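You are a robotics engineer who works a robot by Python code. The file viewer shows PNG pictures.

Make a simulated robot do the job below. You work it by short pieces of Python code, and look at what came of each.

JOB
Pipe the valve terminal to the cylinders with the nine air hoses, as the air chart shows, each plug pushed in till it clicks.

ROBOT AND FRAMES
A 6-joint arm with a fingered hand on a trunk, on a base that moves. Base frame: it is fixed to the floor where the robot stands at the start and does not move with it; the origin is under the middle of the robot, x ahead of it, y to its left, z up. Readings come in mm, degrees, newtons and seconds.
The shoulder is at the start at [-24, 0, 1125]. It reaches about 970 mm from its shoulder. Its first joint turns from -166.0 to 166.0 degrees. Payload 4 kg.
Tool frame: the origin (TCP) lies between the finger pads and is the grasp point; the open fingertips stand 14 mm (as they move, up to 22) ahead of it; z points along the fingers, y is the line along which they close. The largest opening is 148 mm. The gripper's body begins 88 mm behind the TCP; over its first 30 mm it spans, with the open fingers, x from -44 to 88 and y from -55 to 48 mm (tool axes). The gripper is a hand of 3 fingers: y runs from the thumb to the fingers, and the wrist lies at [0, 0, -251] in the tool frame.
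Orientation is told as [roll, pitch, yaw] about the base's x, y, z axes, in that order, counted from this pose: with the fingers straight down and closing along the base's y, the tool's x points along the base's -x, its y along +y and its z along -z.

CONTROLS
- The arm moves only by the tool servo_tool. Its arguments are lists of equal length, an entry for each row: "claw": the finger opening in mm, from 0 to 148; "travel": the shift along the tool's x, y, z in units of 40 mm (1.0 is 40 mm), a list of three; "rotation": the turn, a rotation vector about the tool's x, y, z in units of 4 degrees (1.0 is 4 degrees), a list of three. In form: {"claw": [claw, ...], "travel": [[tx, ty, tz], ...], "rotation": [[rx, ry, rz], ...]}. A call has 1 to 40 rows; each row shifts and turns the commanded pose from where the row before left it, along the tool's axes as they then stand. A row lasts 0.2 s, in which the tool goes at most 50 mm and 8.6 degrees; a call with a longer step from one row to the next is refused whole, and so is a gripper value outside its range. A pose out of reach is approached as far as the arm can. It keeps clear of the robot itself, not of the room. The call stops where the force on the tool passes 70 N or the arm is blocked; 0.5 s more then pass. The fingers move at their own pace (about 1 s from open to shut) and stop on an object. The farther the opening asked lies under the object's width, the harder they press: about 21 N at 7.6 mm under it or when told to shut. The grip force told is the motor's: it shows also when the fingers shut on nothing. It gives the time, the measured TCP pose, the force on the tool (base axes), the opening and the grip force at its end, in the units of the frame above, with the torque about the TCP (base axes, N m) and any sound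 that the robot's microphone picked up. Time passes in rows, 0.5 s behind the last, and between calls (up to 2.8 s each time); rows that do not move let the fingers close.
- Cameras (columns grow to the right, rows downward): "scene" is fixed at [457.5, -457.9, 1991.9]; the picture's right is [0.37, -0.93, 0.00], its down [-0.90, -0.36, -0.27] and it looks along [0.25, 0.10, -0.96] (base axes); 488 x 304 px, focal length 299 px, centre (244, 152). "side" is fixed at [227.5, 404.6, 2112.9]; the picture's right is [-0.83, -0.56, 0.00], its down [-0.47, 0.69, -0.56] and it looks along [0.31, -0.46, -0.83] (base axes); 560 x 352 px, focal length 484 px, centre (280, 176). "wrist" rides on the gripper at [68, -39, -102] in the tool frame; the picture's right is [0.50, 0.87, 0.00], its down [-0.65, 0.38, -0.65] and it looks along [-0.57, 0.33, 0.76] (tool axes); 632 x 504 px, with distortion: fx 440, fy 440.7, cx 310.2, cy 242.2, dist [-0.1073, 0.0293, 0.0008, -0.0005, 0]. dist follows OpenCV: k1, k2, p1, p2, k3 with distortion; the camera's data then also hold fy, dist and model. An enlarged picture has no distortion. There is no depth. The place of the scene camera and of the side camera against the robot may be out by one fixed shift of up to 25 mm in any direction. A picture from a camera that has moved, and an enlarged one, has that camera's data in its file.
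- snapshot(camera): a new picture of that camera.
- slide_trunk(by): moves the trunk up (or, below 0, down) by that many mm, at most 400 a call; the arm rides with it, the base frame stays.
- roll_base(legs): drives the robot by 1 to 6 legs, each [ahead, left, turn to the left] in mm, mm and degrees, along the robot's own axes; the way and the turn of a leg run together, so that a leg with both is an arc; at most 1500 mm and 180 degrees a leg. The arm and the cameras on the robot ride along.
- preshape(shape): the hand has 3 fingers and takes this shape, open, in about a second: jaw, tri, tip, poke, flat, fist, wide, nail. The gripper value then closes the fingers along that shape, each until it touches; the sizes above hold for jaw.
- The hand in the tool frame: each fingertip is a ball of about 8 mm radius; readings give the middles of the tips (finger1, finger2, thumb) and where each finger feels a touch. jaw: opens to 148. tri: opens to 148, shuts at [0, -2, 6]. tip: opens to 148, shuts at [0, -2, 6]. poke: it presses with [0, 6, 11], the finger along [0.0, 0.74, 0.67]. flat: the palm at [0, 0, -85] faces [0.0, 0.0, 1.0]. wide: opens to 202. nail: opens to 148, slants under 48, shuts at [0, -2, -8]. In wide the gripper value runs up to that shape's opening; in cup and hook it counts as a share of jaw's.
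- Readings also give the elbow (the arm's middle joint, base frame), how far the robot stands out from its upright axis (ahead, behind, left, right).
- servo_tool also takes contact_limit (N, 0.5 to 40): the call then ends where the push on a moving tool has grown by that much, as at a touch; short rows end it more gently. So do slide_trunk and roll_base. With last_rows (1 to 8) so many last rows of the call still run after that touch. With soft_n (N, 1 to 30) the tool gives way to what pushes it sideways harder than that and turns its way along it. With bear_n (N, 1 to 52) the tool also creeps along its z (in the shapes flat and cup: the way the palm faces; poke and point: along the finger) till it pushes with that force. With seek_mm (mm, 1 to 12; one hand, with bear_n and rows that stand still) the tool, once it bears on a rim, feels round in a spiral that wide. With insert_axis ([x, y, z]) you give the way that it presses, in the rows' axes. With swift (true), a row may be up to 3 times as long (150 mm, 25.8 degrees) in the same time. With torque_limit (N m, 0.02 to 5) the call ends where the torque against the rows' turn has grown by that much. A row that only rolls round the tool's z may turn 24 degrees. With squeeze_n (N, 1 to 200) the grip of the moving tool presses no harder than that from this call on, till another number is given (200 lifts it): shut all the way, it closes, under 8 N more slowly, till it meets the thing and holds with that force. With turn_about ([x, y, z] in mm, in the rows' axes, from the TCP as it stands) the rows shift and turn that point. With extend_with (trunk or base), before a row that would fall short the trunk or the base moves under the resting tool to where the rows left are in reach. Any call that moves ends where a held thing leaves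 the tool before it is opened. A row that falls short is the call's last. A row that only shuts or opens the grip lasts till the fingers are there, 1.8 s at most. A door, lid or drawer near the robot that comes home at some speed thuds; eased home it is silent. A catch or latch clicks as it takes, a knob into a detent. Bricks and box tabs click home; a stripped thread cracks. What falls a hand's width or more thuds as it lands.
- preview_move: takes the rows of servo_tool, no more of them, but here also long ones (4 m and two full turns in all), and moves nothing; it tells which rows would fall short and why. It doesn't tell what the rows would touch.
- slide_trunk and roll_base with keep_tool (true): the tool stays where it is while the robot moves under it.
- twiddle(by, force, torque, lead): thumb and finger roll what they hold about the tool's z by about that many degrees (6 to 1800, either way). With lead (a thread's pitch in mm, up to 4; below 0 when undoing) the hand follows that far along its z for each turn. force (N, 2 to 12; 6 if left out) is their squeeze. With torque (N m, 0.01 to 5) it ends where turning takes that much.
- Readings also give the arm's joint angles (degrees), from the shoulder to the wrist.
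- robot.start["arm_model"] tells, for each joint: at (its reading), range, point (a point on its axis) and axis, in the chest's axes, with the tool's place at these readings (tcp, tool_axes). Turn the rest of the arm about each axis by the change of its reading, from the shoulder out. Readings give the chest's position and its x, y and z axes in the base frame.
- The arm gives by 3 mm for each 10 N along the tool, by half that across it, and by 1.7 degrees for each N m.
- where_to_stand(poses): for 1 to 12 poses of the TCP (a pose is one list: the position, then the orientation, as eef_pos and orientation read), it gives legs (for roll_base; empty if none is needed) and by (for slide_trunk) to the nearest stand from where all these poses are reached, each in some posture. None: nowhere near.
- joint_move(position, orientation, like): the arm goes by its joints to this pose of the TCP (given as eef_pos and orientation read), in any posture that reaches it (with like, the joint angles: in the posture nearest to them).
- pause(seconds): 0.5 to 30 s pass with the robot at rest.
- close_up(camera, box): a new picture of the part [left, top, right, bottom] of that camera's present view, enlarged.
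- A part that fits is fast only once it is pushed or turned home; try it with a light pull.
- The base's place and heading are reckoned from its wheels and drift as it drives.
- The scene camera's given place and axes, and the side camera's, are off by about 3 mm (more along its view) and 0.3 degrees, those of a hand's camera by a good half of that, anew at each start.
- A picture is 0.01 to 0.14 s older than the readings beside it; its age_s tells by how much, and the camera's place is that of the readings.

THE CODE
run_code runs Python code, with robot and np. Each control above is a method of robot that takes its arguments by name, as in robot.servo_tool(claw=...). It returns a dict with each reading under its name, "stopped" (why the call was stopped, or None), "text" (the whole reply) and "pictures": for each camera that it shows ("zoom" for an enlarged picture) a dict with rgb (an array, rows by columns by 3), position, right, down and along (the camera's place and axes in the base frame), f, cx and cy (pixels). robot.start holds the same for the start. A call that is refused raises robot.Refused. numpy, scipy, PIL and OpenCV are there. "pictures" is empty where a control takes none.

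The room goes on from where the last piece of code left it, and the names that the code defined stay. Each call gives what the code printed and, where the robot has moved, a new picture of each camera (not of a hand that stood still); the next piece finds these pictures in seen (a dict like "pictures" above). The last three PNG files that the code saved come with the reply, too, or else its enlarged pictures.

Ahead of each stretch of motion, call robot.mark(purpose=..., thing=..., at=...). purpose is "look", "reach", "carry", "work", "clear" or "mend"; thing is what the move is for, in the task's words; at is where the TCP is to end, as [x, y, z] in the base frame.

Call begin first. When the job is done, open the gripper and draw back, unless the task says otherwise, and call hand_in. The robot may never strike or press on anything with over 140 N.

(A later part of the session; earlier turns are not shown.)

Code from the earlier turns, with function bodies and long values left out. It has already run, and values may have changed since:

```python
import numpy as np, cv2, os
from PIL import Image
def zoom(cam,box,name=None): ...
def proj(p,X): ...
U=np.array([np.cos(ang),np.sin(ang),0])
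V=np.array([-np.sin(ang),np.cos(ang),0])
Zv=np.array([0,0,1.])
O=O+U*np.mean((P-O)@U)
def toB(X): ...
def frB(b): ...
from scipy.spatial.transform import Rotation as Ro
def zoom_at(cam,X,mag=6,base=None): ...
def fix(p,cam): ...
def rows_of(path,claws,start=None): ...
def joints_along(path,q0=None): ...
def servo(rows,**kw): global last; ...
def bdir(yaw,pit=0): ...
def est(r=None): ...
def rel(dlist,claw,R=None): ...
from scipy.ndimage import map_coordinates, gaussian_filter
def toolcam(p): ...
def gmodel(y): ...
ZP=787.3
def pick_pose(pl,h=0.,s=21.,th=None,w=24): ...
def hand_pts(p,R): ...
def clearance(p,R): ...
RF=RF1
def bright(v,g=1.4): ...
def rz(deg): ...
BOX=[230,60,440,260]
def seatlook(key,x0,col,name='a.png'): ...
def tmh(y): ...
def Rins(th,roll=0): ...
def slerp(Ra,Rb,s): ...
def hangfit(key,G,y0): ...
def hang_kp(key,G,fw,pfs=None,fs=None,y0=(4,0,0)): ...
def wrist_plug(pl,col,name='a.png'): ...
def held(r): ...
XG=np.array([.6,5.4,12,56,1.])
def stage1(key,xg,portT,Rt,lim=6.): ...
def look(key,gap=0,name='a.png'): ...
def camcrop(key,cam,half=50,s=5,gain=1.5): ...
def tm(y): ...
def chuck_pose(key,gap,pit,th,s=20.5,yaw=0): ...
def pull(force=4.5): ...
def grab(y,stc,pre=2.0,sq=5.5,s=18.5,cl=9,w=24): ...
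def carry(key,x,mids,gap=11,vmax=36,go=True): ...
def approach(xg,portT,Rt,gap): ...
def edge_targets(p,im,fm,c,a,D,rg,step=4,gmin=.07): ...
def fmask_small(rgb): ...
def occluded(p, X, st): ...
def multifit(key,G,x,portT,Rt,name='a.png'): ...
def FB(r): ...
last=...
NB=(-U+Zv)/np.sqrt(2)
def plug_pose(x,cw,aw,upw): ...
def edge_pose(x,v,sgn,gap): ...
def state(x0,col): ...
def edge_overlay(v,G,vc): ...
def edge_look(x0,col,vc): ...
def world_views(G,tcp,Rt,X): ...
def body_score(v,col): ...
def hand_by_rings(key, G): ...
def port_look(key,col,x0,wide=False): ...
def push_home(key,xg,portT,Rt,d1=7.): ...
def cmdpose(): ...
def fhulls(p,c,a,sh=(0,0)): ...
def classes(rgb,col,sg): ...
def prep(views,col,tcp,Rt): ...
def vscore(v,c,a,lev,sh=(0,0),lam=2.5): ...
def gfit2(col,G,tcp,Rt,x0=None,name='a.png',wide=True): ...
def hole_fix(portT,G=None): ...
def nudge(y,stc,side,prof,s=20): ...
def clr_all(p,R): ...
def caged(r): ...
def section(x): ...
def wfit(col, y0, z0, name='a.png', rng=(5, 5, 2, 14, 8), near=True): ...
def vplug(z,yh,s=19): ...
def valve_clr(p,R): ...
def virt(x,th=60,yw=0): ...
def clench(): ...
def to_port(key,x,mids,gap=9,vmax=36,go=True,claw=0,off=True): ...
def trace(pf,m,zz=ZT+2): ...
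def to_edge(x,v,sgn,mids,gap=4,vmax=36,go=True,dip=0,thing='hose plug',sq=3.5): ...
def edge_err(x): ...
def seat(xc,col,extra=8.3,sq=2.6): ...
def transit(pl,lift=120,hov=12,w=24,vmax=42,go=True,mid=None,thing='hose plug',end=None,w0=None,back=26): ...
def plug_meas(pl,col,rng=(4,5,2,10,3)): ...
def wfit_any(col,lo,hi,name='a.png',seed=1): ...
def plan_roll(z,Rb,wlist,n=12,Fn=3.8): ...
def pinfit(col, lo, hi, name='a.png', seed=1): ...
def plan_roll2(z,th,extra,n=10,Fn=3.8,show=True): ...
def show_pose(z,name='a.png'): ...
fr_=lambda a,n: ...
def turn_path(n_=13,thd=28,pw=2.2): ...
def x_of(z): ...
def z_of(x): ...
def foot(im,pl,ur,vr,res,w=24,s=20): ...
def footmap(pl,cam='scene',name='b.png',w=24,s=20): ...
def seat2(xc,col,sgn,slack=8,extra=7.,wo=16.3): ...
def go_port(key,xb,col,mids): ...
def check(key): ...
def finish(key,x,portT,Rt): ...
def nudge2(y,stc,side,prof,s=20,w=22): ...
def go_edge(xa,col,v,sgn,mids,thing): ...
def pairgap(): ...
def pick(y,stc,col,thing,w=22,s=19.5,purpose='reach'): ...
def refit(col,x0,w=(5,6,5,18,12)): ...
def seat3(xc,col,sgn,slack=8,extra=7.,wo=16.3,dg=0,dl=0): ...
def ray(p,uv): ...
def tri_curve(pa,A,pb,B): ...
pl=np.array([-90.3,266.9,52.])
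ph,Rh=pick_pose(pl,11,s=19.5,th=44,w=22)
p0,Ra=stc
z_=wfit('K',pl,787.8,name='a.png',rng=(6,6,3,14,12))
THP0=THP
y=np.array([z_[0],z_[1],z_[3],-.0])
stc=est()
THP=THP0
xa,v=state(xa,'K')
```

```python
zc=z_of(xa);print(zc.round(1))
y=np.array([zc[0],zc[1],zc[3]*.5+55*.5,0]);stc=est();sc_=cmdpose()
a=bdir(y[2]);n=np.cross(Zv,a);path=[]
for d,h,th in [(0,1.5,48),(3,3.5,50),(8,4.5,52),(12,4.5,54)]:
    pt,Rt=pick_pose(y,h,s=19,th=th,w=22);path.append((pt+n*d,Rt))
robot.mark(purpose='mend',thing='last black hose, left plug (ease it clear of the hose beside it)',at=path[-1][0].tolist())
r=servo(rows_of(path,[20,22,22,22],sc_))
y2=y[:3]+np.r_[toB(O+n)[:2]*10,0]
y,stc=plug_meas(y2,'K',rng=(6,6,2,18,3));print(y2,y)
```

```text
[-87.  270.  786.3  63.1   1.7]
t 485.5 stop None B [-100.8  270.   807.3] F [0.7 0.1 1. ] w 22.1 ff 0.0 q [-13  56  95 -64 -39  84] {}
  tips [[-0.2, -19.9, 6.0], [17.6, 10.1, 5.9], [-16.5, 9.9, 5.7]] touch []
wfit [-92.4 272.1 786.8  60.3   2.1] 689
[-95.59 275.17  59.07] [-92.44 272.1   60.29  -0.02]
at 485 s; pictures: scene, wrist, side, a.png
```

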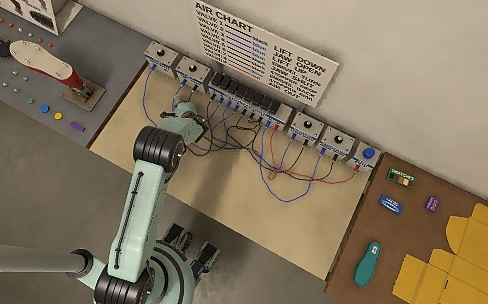

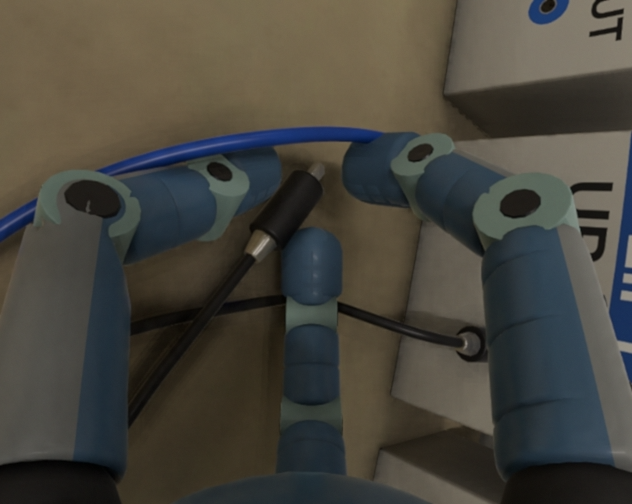

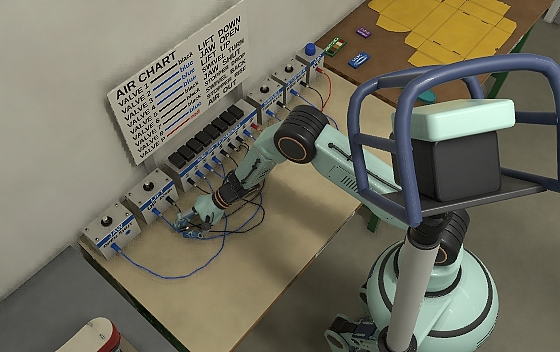

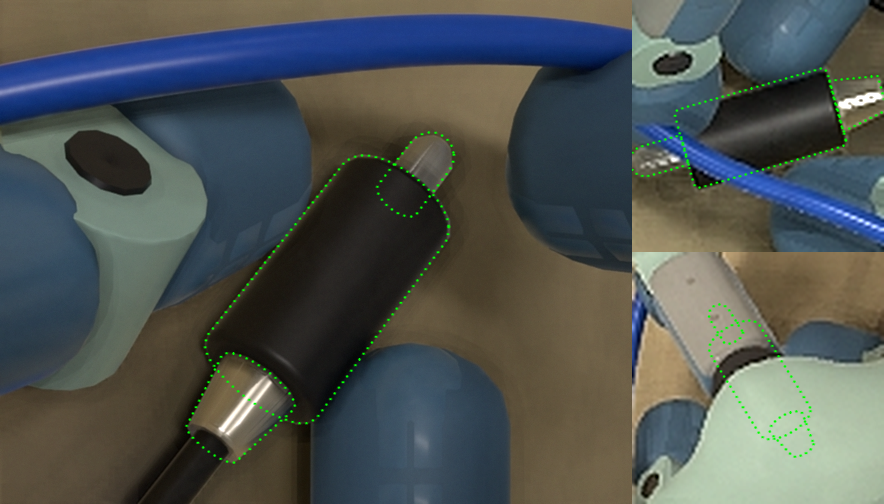

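```python
def grab2(y,stc,th=54,roll=2.5,pre=3,sq=4.5,s=18.5,w=22,dz=-.8):
    pt,Rt=pick_pose(y,dz,s=s,th=th);a=bdir(y[2]);c=frB([y[0],y[1],ZP]);Q=Ro.from_rotvec(a*np.radians(roll)).as_matrix();pt=c+Q@(pt-c);Rt=Q@Rt
    p0,Ra=stc;d=pt-p0;dh=d*[1,1,0]
    path=[(p0+dh*.7+Zv*d[2]*.15,slerp(Ra,Rt,.6)),(p0+dh+Zv*d[2]*.5,Rt),(pt+Zv*1.5,Rt),(pt-Zv*pre*.4,Rt)]
    servo(rows_of(path,w,stc),contact_limit=8)
    return servo(rel([-Zv*pre*.6,[0,0,0],[0,0,0]],[15,9,9]),squeeze_n=sq)
robot.mark(purpose='mend',thing='last black hose, left plug (pinch again)',at=pick_pose(y,0,s=18.5)[0].tolist())
r=grab2(y,stc)
xa,v=state(XG,'K');Image.fromarray(v).save('b.png');section(xa);print(pairgap(),edge_err(xa)[2])
```

```text
t 486.7 stop None B [-95.2 266.9 801.1] F [-0.2 -0.4  4. ] w 21.7 ff 0.0 q [-12  58  92 -69 -41  89] {}
  tips [[-0.2, -19.9, 6.0], [16.4, 8.0, 4.4], [-16.5, 9.9, 5.7]] touch [None, None, [-16.2, 15.0, 15.5]]
t 487.6 stop None B [-95.2 265.9 797.4] F [ 0.4 -0.5  2.3] w 16.5 ff 4.3 q [-12  58  92 -69 -42  89] {}
  tips [[0.6, -10.0, 2.7], [13.2, 3.1, 4.2], [-12.4, 6.7, 5.1]] touch [None, [7.1, 5.6, 5.6], [-8.0, 9.0, 7.8]]
inhand [ 1.54  4.76 11.24 53.26 -1.41] sd [0.25 0.2  0.42 0.61 0.43] [0.59, 0.59, 0.41] [13, 25, 27] tip [ 0.99 -8.6  29.14]
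  pair up 3.8 s 18.4; third up 17.0 s 11.0
plug(u,z-ZE) [-91.1, -103.5] tips [[-90.5, -86.5], [-83.1, -98.6], [-106.1, -100.9]] angle,dist [(86, 17.0), (27, 12.8), (7, 14.3)]
25.901737393464554 3.800566342626002
at 488 s; pictures: scene, wrist, side, b.png
```

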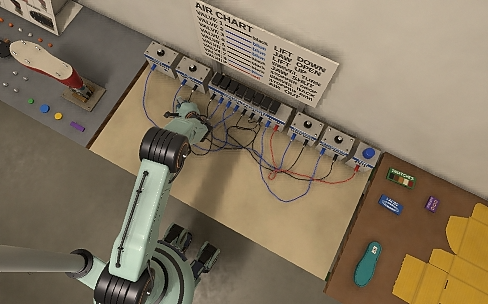

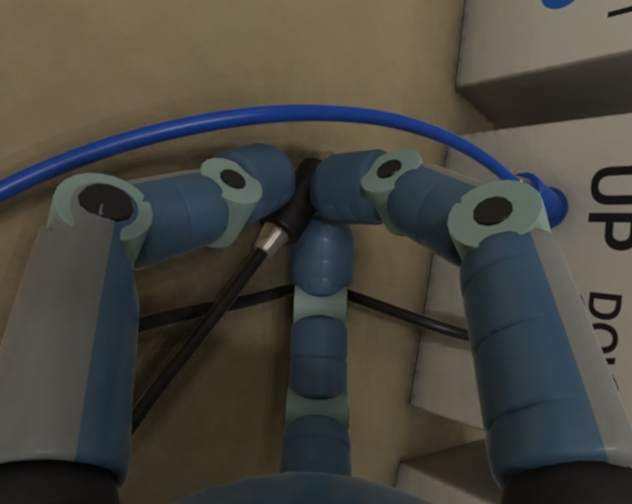

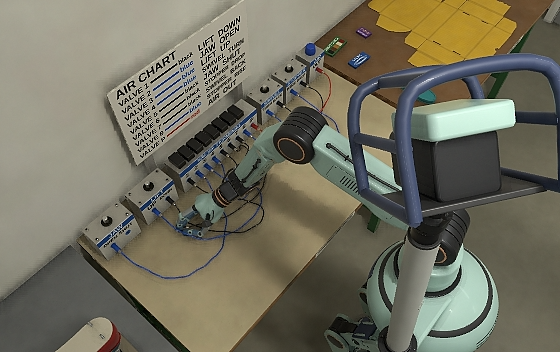

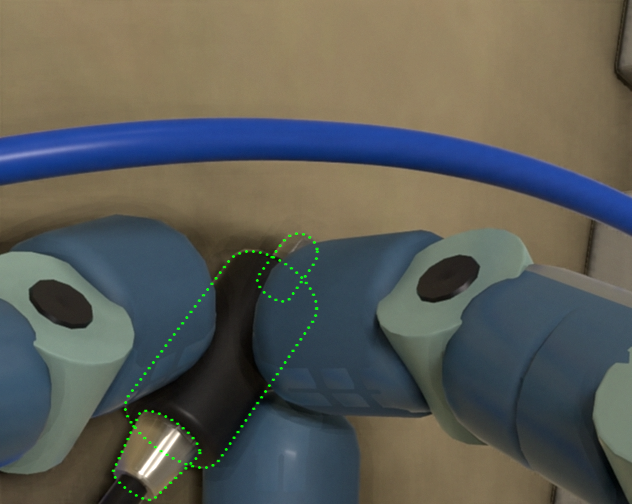

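```python
zc=z_of(xa);print(zc.round(1));p0,Ra=est();sc_=cmdpose();c0=frB(zc[:3])
def moved(du,dv,dz,dy):
    Q=Ro.from_rotvec(Zv*np.radians(dy)).as_matrix();return c0+Q@(p0-c0)+U*du+V*dv+Zv*dz,Q@Ra
path=[moved(0,0,5,0),moved(-2,3,13,4),moved(-7,9,14,11),moved(-12,15,13,18),moved(-14,18,8,22),moved(-14,18,2.5,22),moved(-14,18,.8,22)]
J=joints_along([(p0,Ra)]+path);print(J.min(0).round(),J.max(0).round(),[clearance(*q) for q in path])
robot.mark(purpose='mend',thing='last black hose, left plug (set it clear of the hose beside it)',at=path[-1][0].tolist())
r=servo(rows_of(path,9,sc_),squeeze_n=4)
if held(r):
    xa,v=state(xa,'K');Image.fromarray(v).save('b.png');section(xa);print(pairgap(),edge_err(xa)[2],z_of(xa).round(1))
```

```text
[-91.1 271.5 786.8  61.5   1.2]
[ -12.   57.   76. -101.  -52.   89.    0.] [-10.  63.  92. -69. -41. 105.   0.] [(67, 1), (67, 9), (64, 10), (61, 9), (59, 4), (59, -2), (59, -3)]
t 489.3 stop None B [-106.5  282.3  798.3] F [ 1.1 -0.9  2.2] w 15.6 ff 4.5 q [ -10   63   76 -101  -52  105] {}
  tips [[0.6, -10.0, 2.7], [12.6, 4.0, 5.1], [-12.4, 6.7, 5.1]] touch [None, [6.7, 6.3, 5.5], [-5.5, 7.9, 5.6]]
inhand [  1.62   4.98  11.69  35.91 -11.58] sd [0.19 0.14 0.34 1.07 0.64] [0.58, 0.76, 0.49] [14, 22, 29] tip [ -2.86 -12.74  24.53]
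  pair up 5.1 s 17.2; third up 16.1 s 6.1
plug(u,z-ZE) [-104.8, -102.2] tips [[-104.9, -84.8], [-94.4, -98.1], [-119.5, -99.2]] angle,dist [(76, 16.1), (46, 11.7), (1, 15.4)]
25.160286166894046 4.306551543421877 [-104.8  289.4  788.1   93.7   18.7]
at 489 s; pictures: scene, wrist, side, b.png
```

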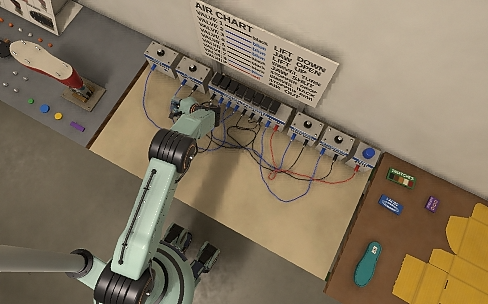

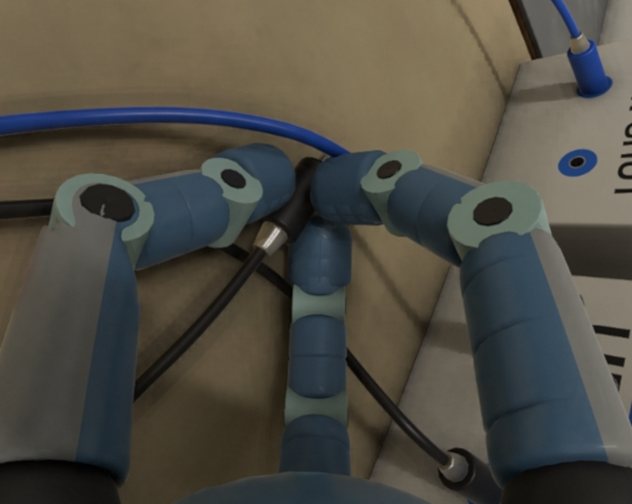

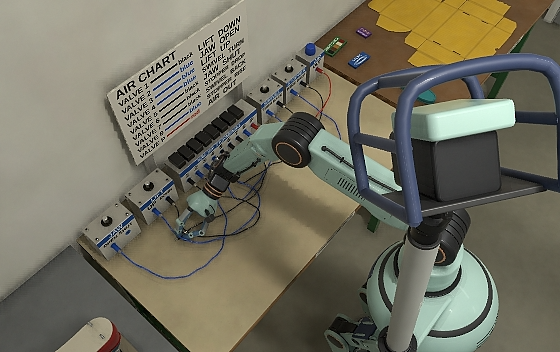

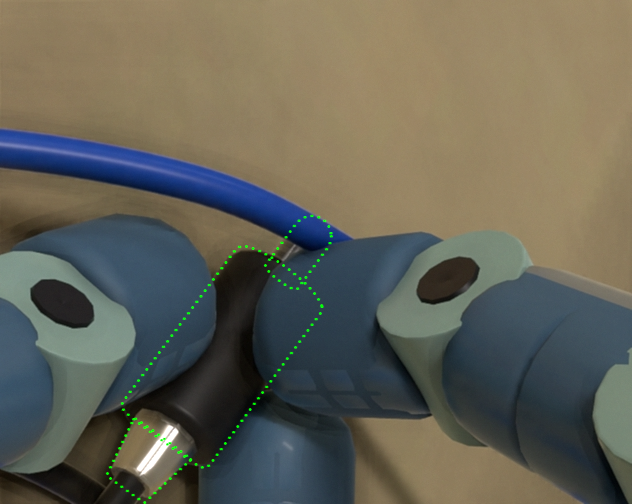

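```python
X=frB([-104,288,797]);Gs=fix(zoom_at('side',X,6),'side');im=bright(Gs['rgb']);Image.fromarray(cv2.resize(im[60:300,130:450],None,fx=3,fy=3,interpolation=cv2.INTER_CUBIC)).save('b.png')
z_=wfit('K',[-105,289.5,83],787,name='a.png',rng=(4,4,2.5,10,6));xa=x_of(z_);print(xa.round(1));section(xa);print(edge_err(xa)[2])
Gc=fix(zoom_at('scene',X,6),'scene');Image.fromarray(cv2.resize(bright(Gc['rgb']),None,fx=2,fy=2,interpolation=cv2.INTER_CUBIC)).save('c.png')
```

```text
wfit [-104.8  289.5  787.9   84.2    2.9] 578
[ 1.6  5.  11.9 51.6 -1.9]
plug(u,z-ZE) [-104.8, -102.4] tips [[-104.9, -84.8], [-94.4, -98.1], [-119.5, -99.2]] angle,dist [(85, 17.5), (26, 11.9), (10, 14.5)]
3.9046878375973453
at 489 s; pictures: b.png, a.png, c.png
```

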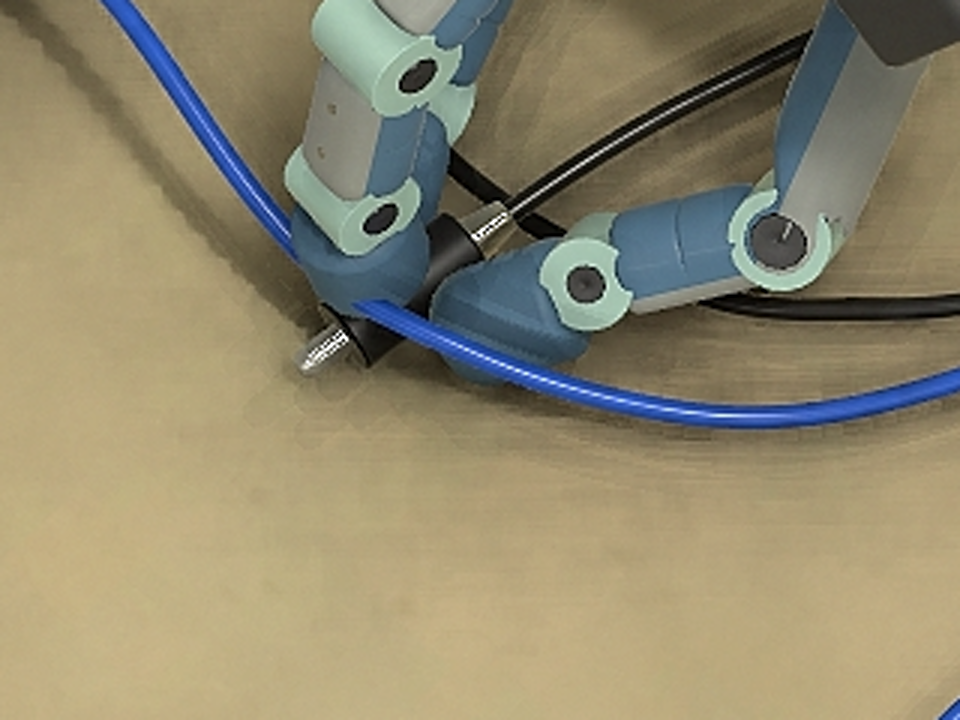

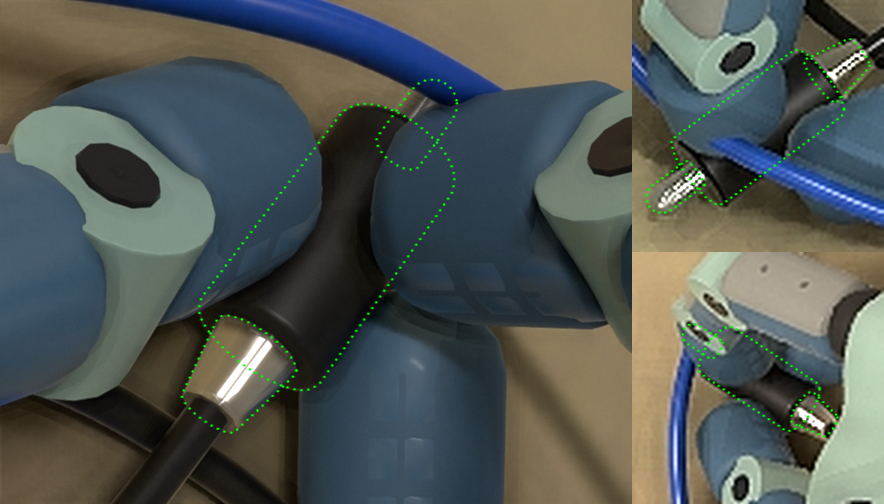

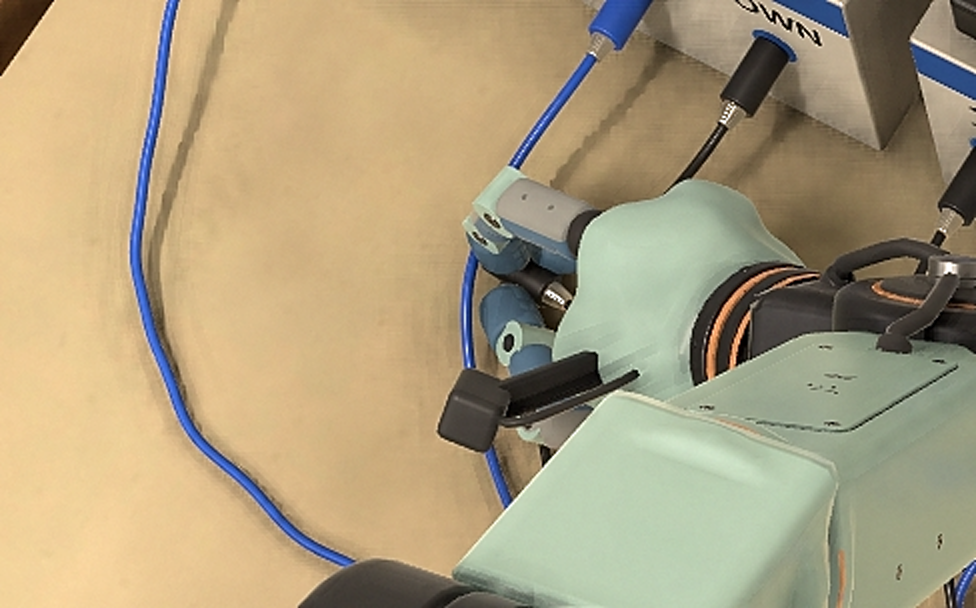

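```python
robot.mark(purpose='mend',thing='last black hose, left plug (pinch lower)',at=(est()[0]-Zv*2).tolist())
a=bdir(z_[3])
r=servo(rel([Zv*.5,[0,0,0],-Zv*1.2-a*.4,-Zv*1.2,-Zv*.8,[0,0,0]],[18.5,18.5,18.5,15,9,9]),squeeze_n=4.5)
z_=wfit('K',[z_[0],z_[1],z_[3]],786.9,name='a.png',rng=(4,4,2.,10,5));xa=x_of(z_);print(xa.round(1));section(xa)
c,a_,_=gmodel(xa);pr=np.mean(last['fingertips'][1:],0);print('up',edge_err(xa)[2],'gap',pairgap(),'s',13-(pr-c)@a_)
```

```text
t 490.9 stop None B [-108.6  282.   795.9] F [ 1.  -2.   4.9] w 14.0 ff 4.6 q [ -10   63   76 -101  -52  104] {}
  tips [[-0.2, -8.8, 3.5], [13.4, 2.1, 4.2], [-11.4, 6.6, 4.7]] touch [None, [8.1, 4.1, 5.7], [-6.7, 8.5, 9.3]]
wfit [-104.8  289.4  786.8   80.1    4.2] 500
[ 2.6  2.9 11.8 50.1  1.9]
plug(u,z-ZE) [-104.8, -103.5] tips [[-107.0, -89.0], [-94.7, -98.8], [-119.7, -101.7]] angle,dist [(80, 14.6), (25, 12.3), (9, 13.9)]
up 3.6731131831113673 gap 25.277262510010846 s 19.55327239050233
at 491 s; pictures: scene, wrist, side, a.png
```

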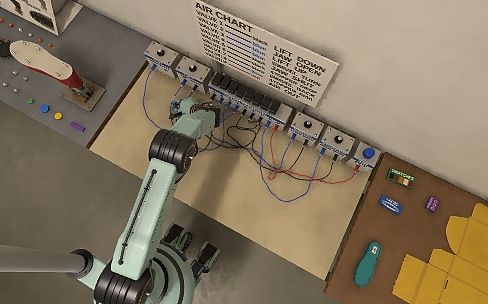

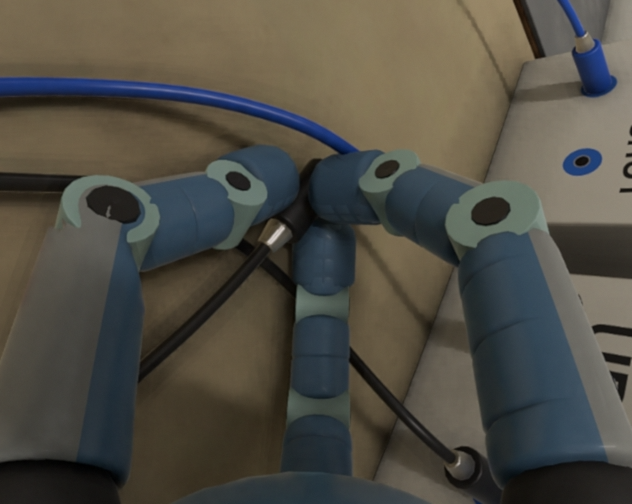

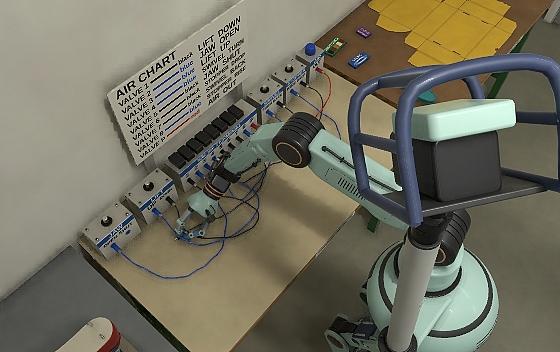

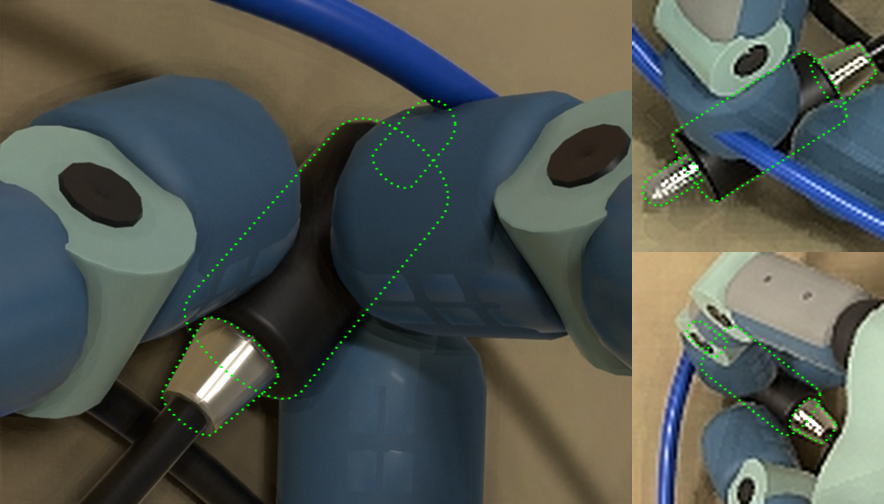

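```python
p,R=est();Rg=R@RF;print('lateral axis',toB(O+Rg[:,0]).round(3),'roll',np.degrees(np.arcsin(Rg[2,0])).round(1),'z axis',toB(O+Rg[:,2]).round(3),'th',np.degrees(np.arccos(-Rg[2,2])).round(1))
print([(b.round(1).tolist(),r) for b,r in hand_pts(p,R) if b[2]<815])
X=frB([-100,262,795]);Gs=fix(zoom_at('side',X,6),'side');Image.fromarray(cv2.resize(bright(Gs['rgb']),None,fx=2,fy=2,interpolation=cv2.INTER_CUBIC)).save('b.png')
Gw=fix(zoom('wrist',[180,160,500,415]),'wrist');Image.fromarray(bright(Gw['rgb'])).save('c.png')
```

```text
lateral axis [ 0.99 -0.14 -0.04] roll -2.4 z axis [ 0.09  0.81 -0.58] th 54.4
[([-105.3, 298.2, 808.9], 9), ([-91.6, 278.7, 783.9], 9), ([-78.7, 256.9, 786.4], 10), ([-70.1, 227.0, 797.6], 10), ([-125.8, 283.4, 785.3], 9), ([-143.8, 265.8, 789.1], 10), ([-159.2, 239.2, 801.3], 10)]
at 491 s; pictures: b.png, c.png
```

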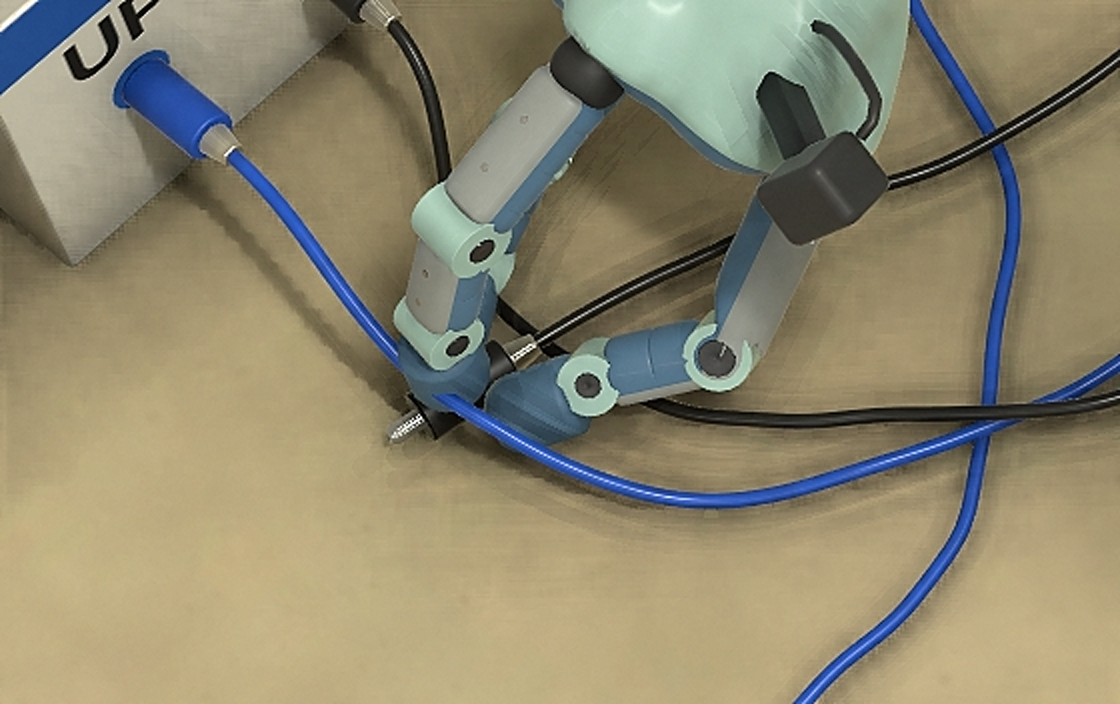

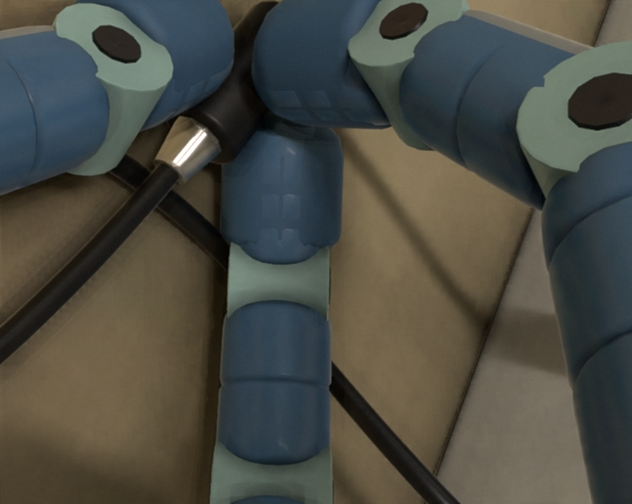

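```python
p0,Ra=est();sc_=cmdpose();pt,Rt=edge_pose(virt(xa,58,0),252,+1,4.5);print(toB(pt).round(1),np.degrees(np.linalg.norm(Ro.from_matrix(Rt@Ra.T).as_rotvec())))
path=[(p0+Zv*3-V*2,Ra),(p0+Zv*8-V*11,slerp(Ra,Rt,.02)),(p0+Zv*16-V*24+U*1,slerp(Ra,Rt,.08)),(p0+Zv*28-V*33+U*4,slerp(Ra,Rt,.16)),(p0+Zv*38-V*36+U*7,slerp(Ra,Rt,.22))]
robot.mark(purpose='carry',thing='black hose plug (to seat it in the fingers on the block edge)',at=pt.tolist())
r=servo(rows_of(path,9,sc_),squeeze_n=4)
if held(r):
    xa,v=state(xa,'K');Image.fromarray(v).save('b.png');section(xa);print(pairgap(),edge_err(xa)[2],z_of(xa).round(1))
```

```text
[-16.5 243.5 903.5] 48.30802689670176
t 492.4 stop None B [-101.4  246.   835. ] F [-0.1 -0.3  0.2] w 12.6 ff 3.3 q [ -6  57  83 -97 -52  90] {}
  tips [[1.1, -9.4, 4.1], [12.9, 4.6, 4.5], [-11.8, 6.8, 5.9]] touch [None, [7.4, 5.4, 6.9], [-6.2, 8.8, 6.0]]
inhand [ 1.69  4.24 12.5  54.52  5.36] sd [0.28 0.2  0.46 1.08 0.55] [None, 0.45, 0.43] [0, 29, 25] tip [ 3.77 -8.67 30.61]
  pair up 3.1 s 19.8; third up 16.0 s 11.9
plug(u,z-ZE) [-98.2, -65.4] tips [[-100.7, -49.6], [-88.3, -59.7], [-112.3, -65.5]] angle,dist [(89, 16.0), (17, 12.6), (12, 12.9)]
24.82680003544557 3.0944390283160907 [-98.2 253.6 824.9  79.1   1.9]
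at 492 s; pictures: scene, wrist, side, b.png
```

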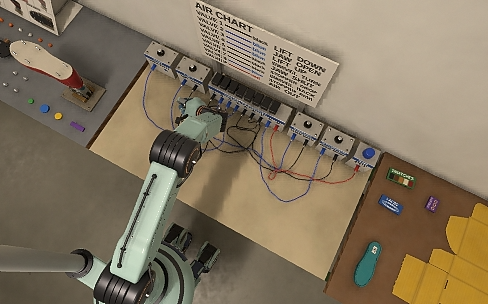

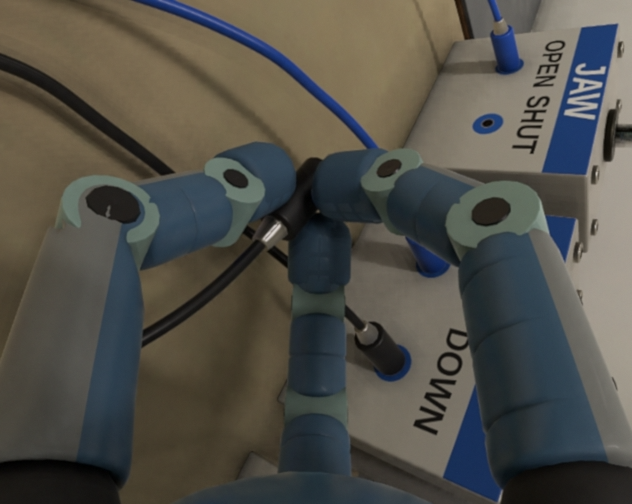

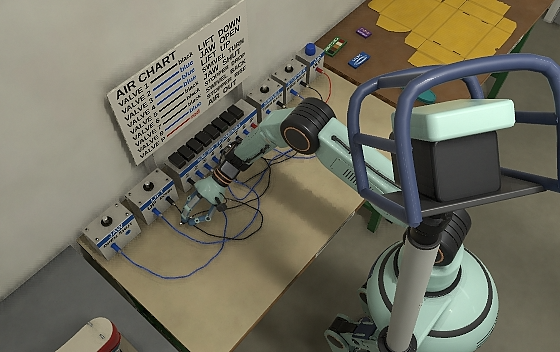

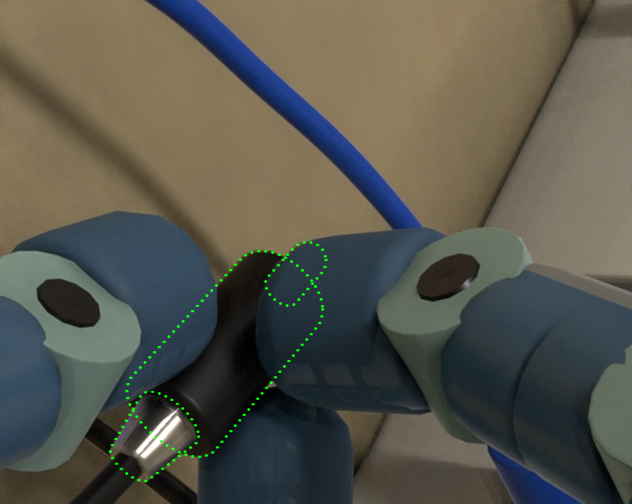

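```python
mids=[(-80,245,895,.55),(-54,244,923,.85)]
xc=go_edge(xa,'K',252,+1,mids,'black hose plug')
```

```text
8 jmin [ -7.  51.  77. -97. -55.  51.   0.] jmax [ -5.  58.  89. -82. -52.  91.   0.] dq [ 0.  4.  6.  5.  1. 11.  0.] clear [44, 40, 37, 17, -6, -10] valves 21
t 494.5 stop None B [-16.3 243.5 906.3] F [-0.3 -0.  -0.2] w 12.6 ff 3.2 q [ -5  58  77 -82 -55  51] {}
  tips [[1.1, -9.4, 4.1], [12.9, 4.6, 4.5], [-11.8, 6.8, 5.9]] touch [None, [6.5, 6.3, 7.0], [-6.8, 8.7, 5.8]]
[-16.4 243.6 905.5] [-16.3 243.6 905.1]
inhand [-0.3   4.29  9.08 40.87  2.31] sd [0.24 0.18 0.41 1.34 0.7 ] [0.7, 0.76, 0.43] [7, 41, 26] tip [  0.6  -12.58  23.69]
  pair up 2.0 s 16.6; third up 12.7 s 5.9
gap 7.0 lat -1.1 dir [-0.18  0.96  0.23]
plug(u,z-ZE) [-10.6, 9.0] tips [[-19.7, 20.1], [-2.8, 19.9], [-18.4, 0.6]] angle,dist [(82, 12.8), (11, 13.7), (7, 11.3)]
[ 6.  -1.3  2. ]
at 494 s; pictures: scene, wrist, side, a.png
```

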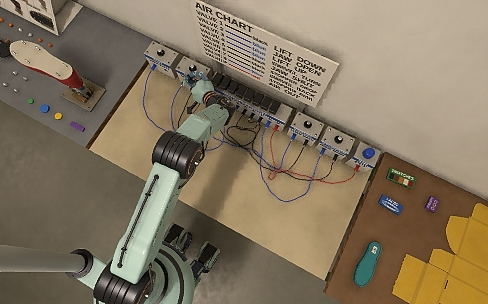

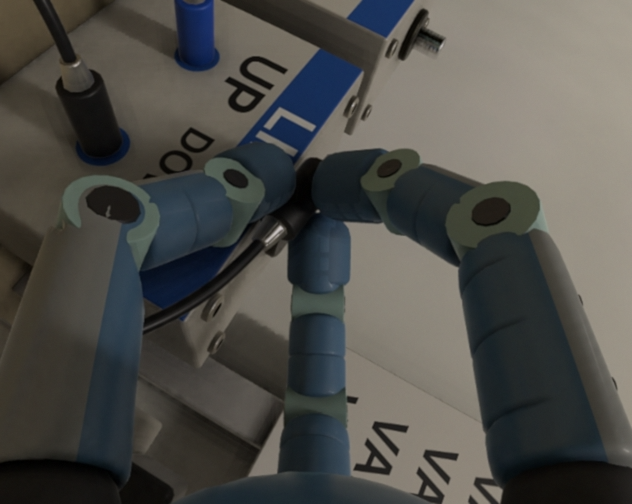

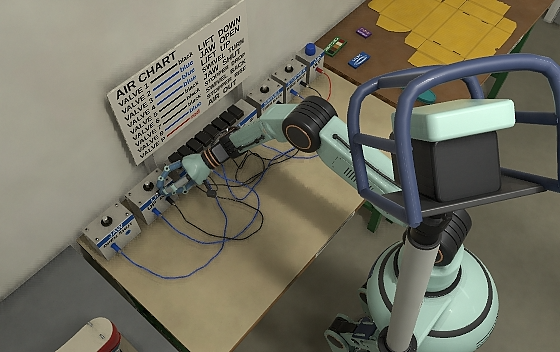

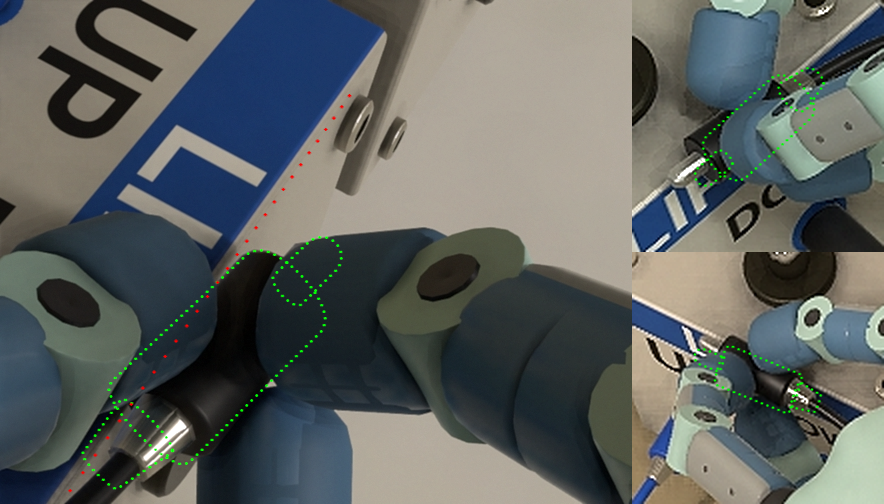

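```python
xc=refit('K',np.array([1.3,4.6,12.6,55,4.]),w=(4,4,4,12,10));print(np.round(edge_err(xc),1))
```

```text
wfit [ -8.2 251.6 899.1  90.3   8.3] 514 touch s [np.float64(17.7), np.float64(21.4)] dir [-0.01  0.99  0.14] in hand [ 1.2  4.5 12.2] [ 0.1  -0.62  0.78]
[ 1.2  4.5 12.2 51.6  5.6]
plug(u,z-ZE) [-8.2, 8.8] tips [[-19.7, 20.1], [-2.8, 19.9], [-18.4, 0.6]] angle,dist [(87, 16.0), (17, 13.1), (14, 12.5)]
[ 4.5 -0.2  3.4]
at 494 s; pictures: a.png
```

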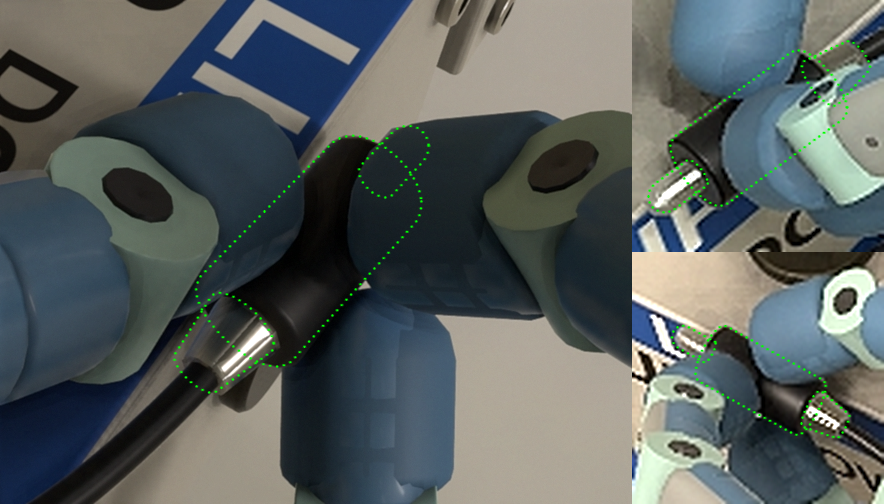

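```python
xb=seat3(xc,'K',+1,slack=2,extra=7.3,dg=.4,dl=.4)
```

```text
t 500.9 stop None B [ -5.4 242.4 895.9] F [-2.8 -0.7  1.7] w 14.3 ff 2.9 q [ -5  60  73 -83 -55  53] {}
  tips [[-0.1, -15.2, 6.1], [12.9, 7.4, 5.4], [-12.5, 6.7, 5.1]] touch [[0.1, -8.2, 7.0], [9.1, 2.8, 4.2], [-9.8, 11.0, 12.5]]
wfit [ -0.5 251.6 897.   71.3   5. ] 607 touch s [np.float64(14.3), np.float64(18.3)] dir [0.32 0.94 0.09] in hand [ 4.2 -2.7  9.4] [ 0.29 -0.36  0.89]
[ 4.2 -2.7  9.4 67.7 16.6]
plug(u,z-ZE) [-0.5, 6.7] tips [[-12.2, 12.3], [10.3, 8.3], [-8.3, -9.2]] angle,dist [(77, 13.6), (-44, 13.1), (-20, 15.6)]
at 501 s; pictures: scene, wrist, side, a.png
```

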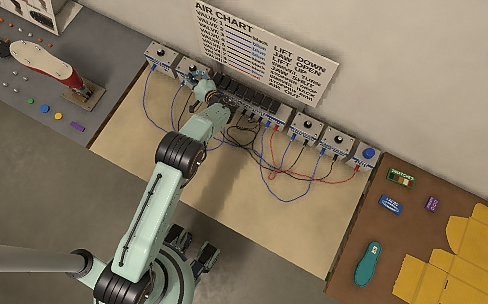

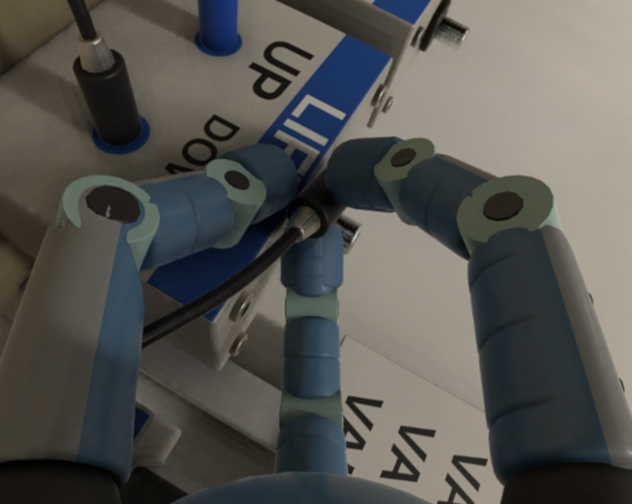

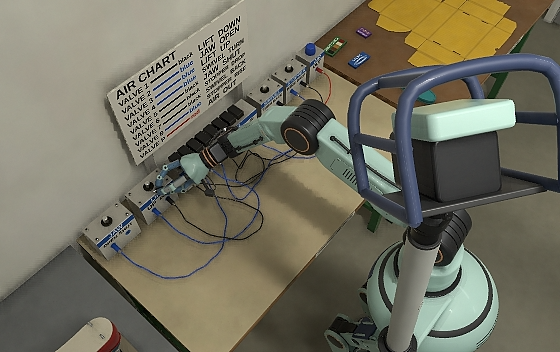

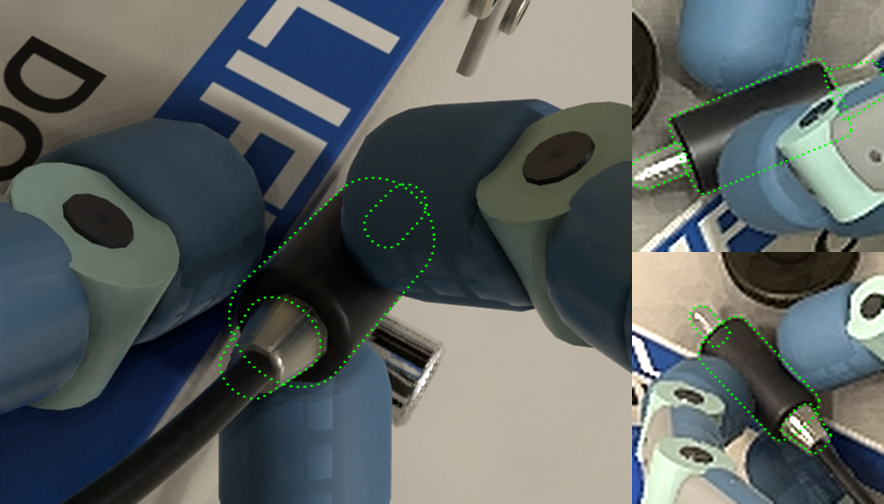

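```python
r=servo(rel([-U*.5,-U*.5,NB*.6],[0]*3),squeeze_n=16)
xb=refit('K',xb,w=(5,5,4,16,12))
```

```text
t 502.1 stop None B [ -5.9 242.2 896.3] F [-2.3  1.4  1. ] w 14.1 ff 15.7 q [ -5  60  73 -83 -55  53] {}
  tips [[-2.5, -12.9, 3.2], [11.1, 5.7, 4.7], [-9.4, 5.4, 3.8]] touch [[-0.2, -7.6, 6.0], [7.1, 3.4, 5.1], [-5.6, 4.9, 3.7]]
wfit [ -1.5 250.6 896.4  68.3  -2.1] 512 touch s [np.float64(15.2), np.float64(17.1), np.float64(21.7)] dir [ 0.37  0.93 -0.04] in hand [ 3.2 -2.2  8.9] [ 0.23 -0.25  0.94]
[ 3.2 -2.2  8.9 75.  13.5]
plug(u,z-ZE) [-1.5, 6.1] tips [[-14.1, 10.7], [7.2, 8.5], [-7.8, -5.4]] angle,dist [(71, 12.8), (-40, 11.2), (-26, 12.2)]
at 502 s; pictures: scene, wrist, side, a.png
```

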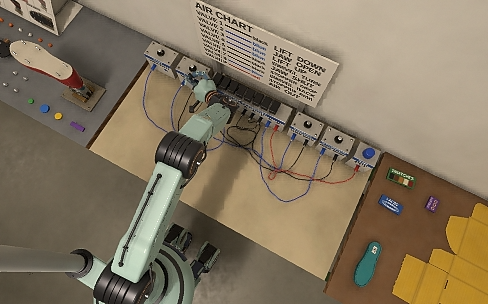

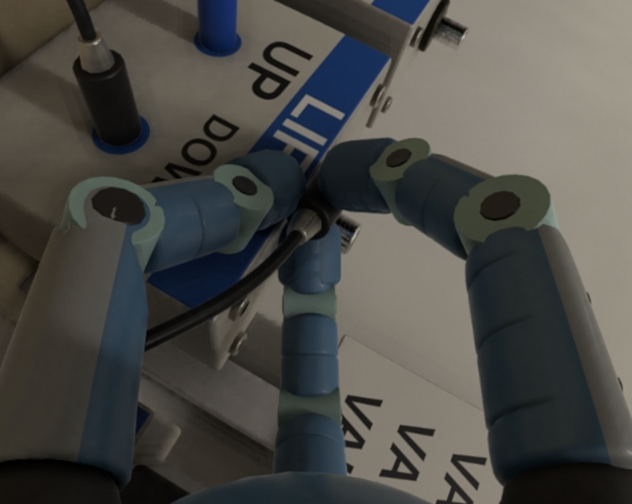

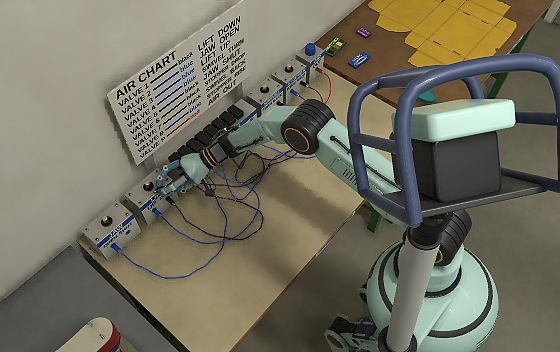

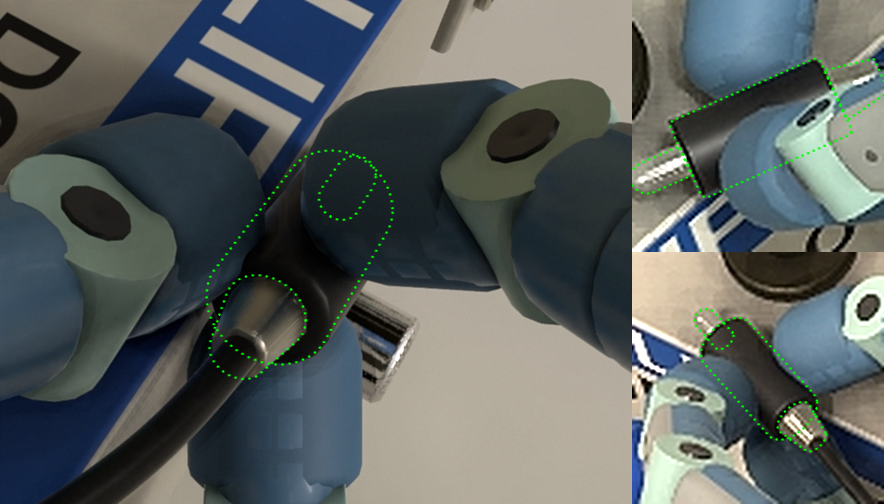

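```python
xp=virt(xb,75,7);xp[1]+=.8;xp[0]-=1
r=to_port('JS',xp,[(-44,262,912,.15),(-76,362,884,.62)],gap=12)
if held(r):
    x,portT,Rt=port_look('JS','K',xp,wide=True);portT=hole_fix(portT);section(x)
```

```text
17 jmin [-41.  53.  73. -83. -62.  36.   0.] jmax [ -5.  70. 100.  41. -55.  53.   0.] dq [ 4.  3.  7. 12.  2.  4.  0.] clear [-10, -10, -10, -10, 4, 21, 31, 36, 42, 47, 52, 54, 55, 52, 44, 31, 24] 24 valves 10
t 505.9 stop None B [-43.6 391.3 830.1] F [ 0.2 -0.4 -0.5] w 12.3 ff 14.9 q [-41  70  76  40 -56  40] {}
  tips [[-2.0, -11.8, 5.3], [10.2, 7.7, 5.1], [-7.1, 5.0, 3.6]] touch [[-0.7, -7.6, 5.5], [7.1, 3.7, 5.2], [-3.0, 2.8, 3.0]]
rings []
gfit2 [ 3.9 -2.9  9.4 80.5  5.9] z [ 2.3 -1.4  4.9 80.5  5.9  0.3 -0.1  0.6  0.6] score 462 finger s [16.1, 18.2, 21.1] tip [ 6.2 -6.5 31.3]
port-tip [10.68  2.51  1.05] dir [ 1.    0.02 -0.09]
hole not seen
plug(u,z-ZE) [-32.9, -60.1] tips [[-35.3, -50.3], [-38.9, -69.5], [-41.8, -66.0]] angle,dist [(60, 11.0), (-56, 11.9), (-33, 12.4)]
at 506 s; pictures: scene, wrist, side, a.png
```

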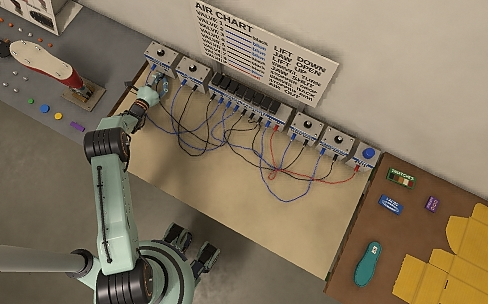

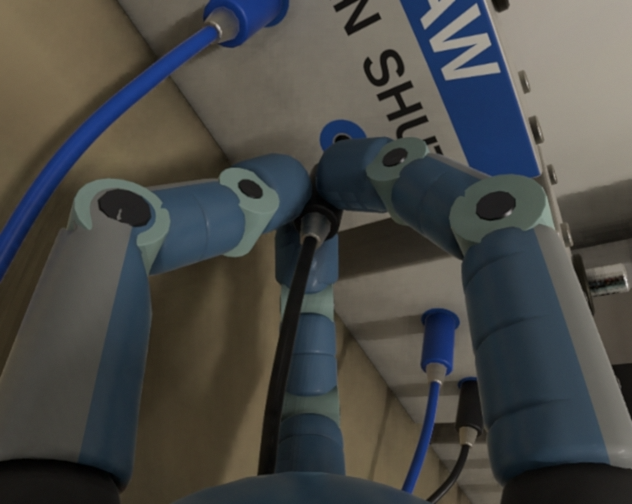

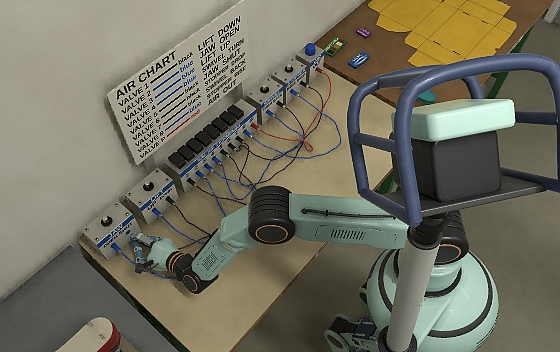

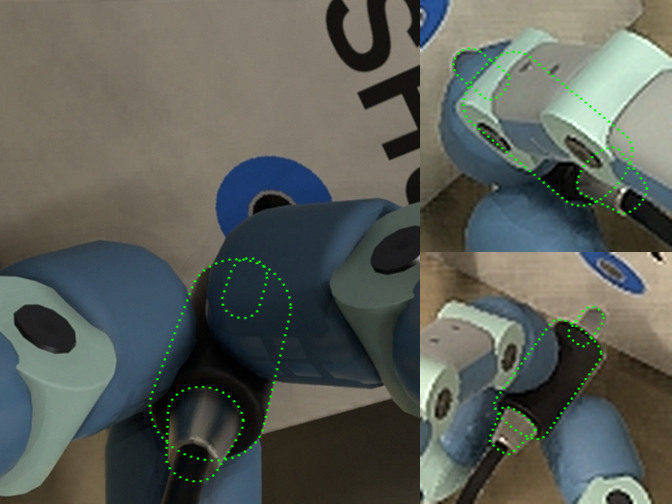

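```python
from scipy.optimize import least_squares
G=zoom('wrist',BOX);q=toolcam(G);im=gaussian_filter(G['rgb'].astype(np.float32),(.8,.8,0));sB=(im[...,2]-im[...,0])/(im.sum(2)+1)
e1=Rt.T@V;e2=Rt.T@Zv;uv0=proj(q,portT)[0];mm=q['f']/np.linalg.norm(portT-q['position']);print(uv0,mm)
pts=[]
for an in np.arange(0,360,4):
    d=e1*np.cos(np.radians(an))+e2*np.sin(np.radians(an));rr=np.arange(5.5,13,.05);P=proj(q,portT+rr[:,None]*d)-.5
    s=map_coordinates(sB,[P[:,1],P[:,0]],order=1)
    if s.max()>.33 and s[-15:].max()<.02:
        i=np.where(s>(s.max()+s[-5:].mean())/2)[0][-1]
        if s[i+12:].max(initial=-1)<.05 and s[max(i-14,0):i-6].min()>.28: pts.append(P[i]+.5)
pts=np.array(pts);print(len(pts))
def onface(uv,P0):
    o,d=ray(q,uv);n=Rt.T@U;X=o+d*((P0-o)@n/(d@n));return np.array([(X-P0)@e1,(X-P0)@e2])
Q=np.array([onface(p_,portT) for p_ in pts])
s=least_squares(lambda z:np.linalg.norm(Q-z[:2],axis=1)-z[2],[0,0,9.],loss='soft_l1',f_scale=.1);print('free',s.x.round(2),np.abs(s.fun).mean().round(3))
vis=bright(G['rgb'])
for p_ in pts: cv2.circle(vis,tuple(p_.astype(int)),1,(0,255,0),-1)
cv2.drawMarker(vis,tuple(uv0.astype(int)),(255,0,0),0,8);cv2.drawMarker(vis,tuple(proj(q,portT+e1*s.x[0]+e2*s.x[1])[0].astype(int)),(0,255,0),1,8)
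Image.fromarray(cv2.resize(vis[120:300,230:450],None,fx=3,fy=3)).save('b.png')
```

```text
[326.78 214.46] 6.599677924910581
48
free [-0.31  1.17  8.84] 0.025
at 506 s; pictures: b.png
```

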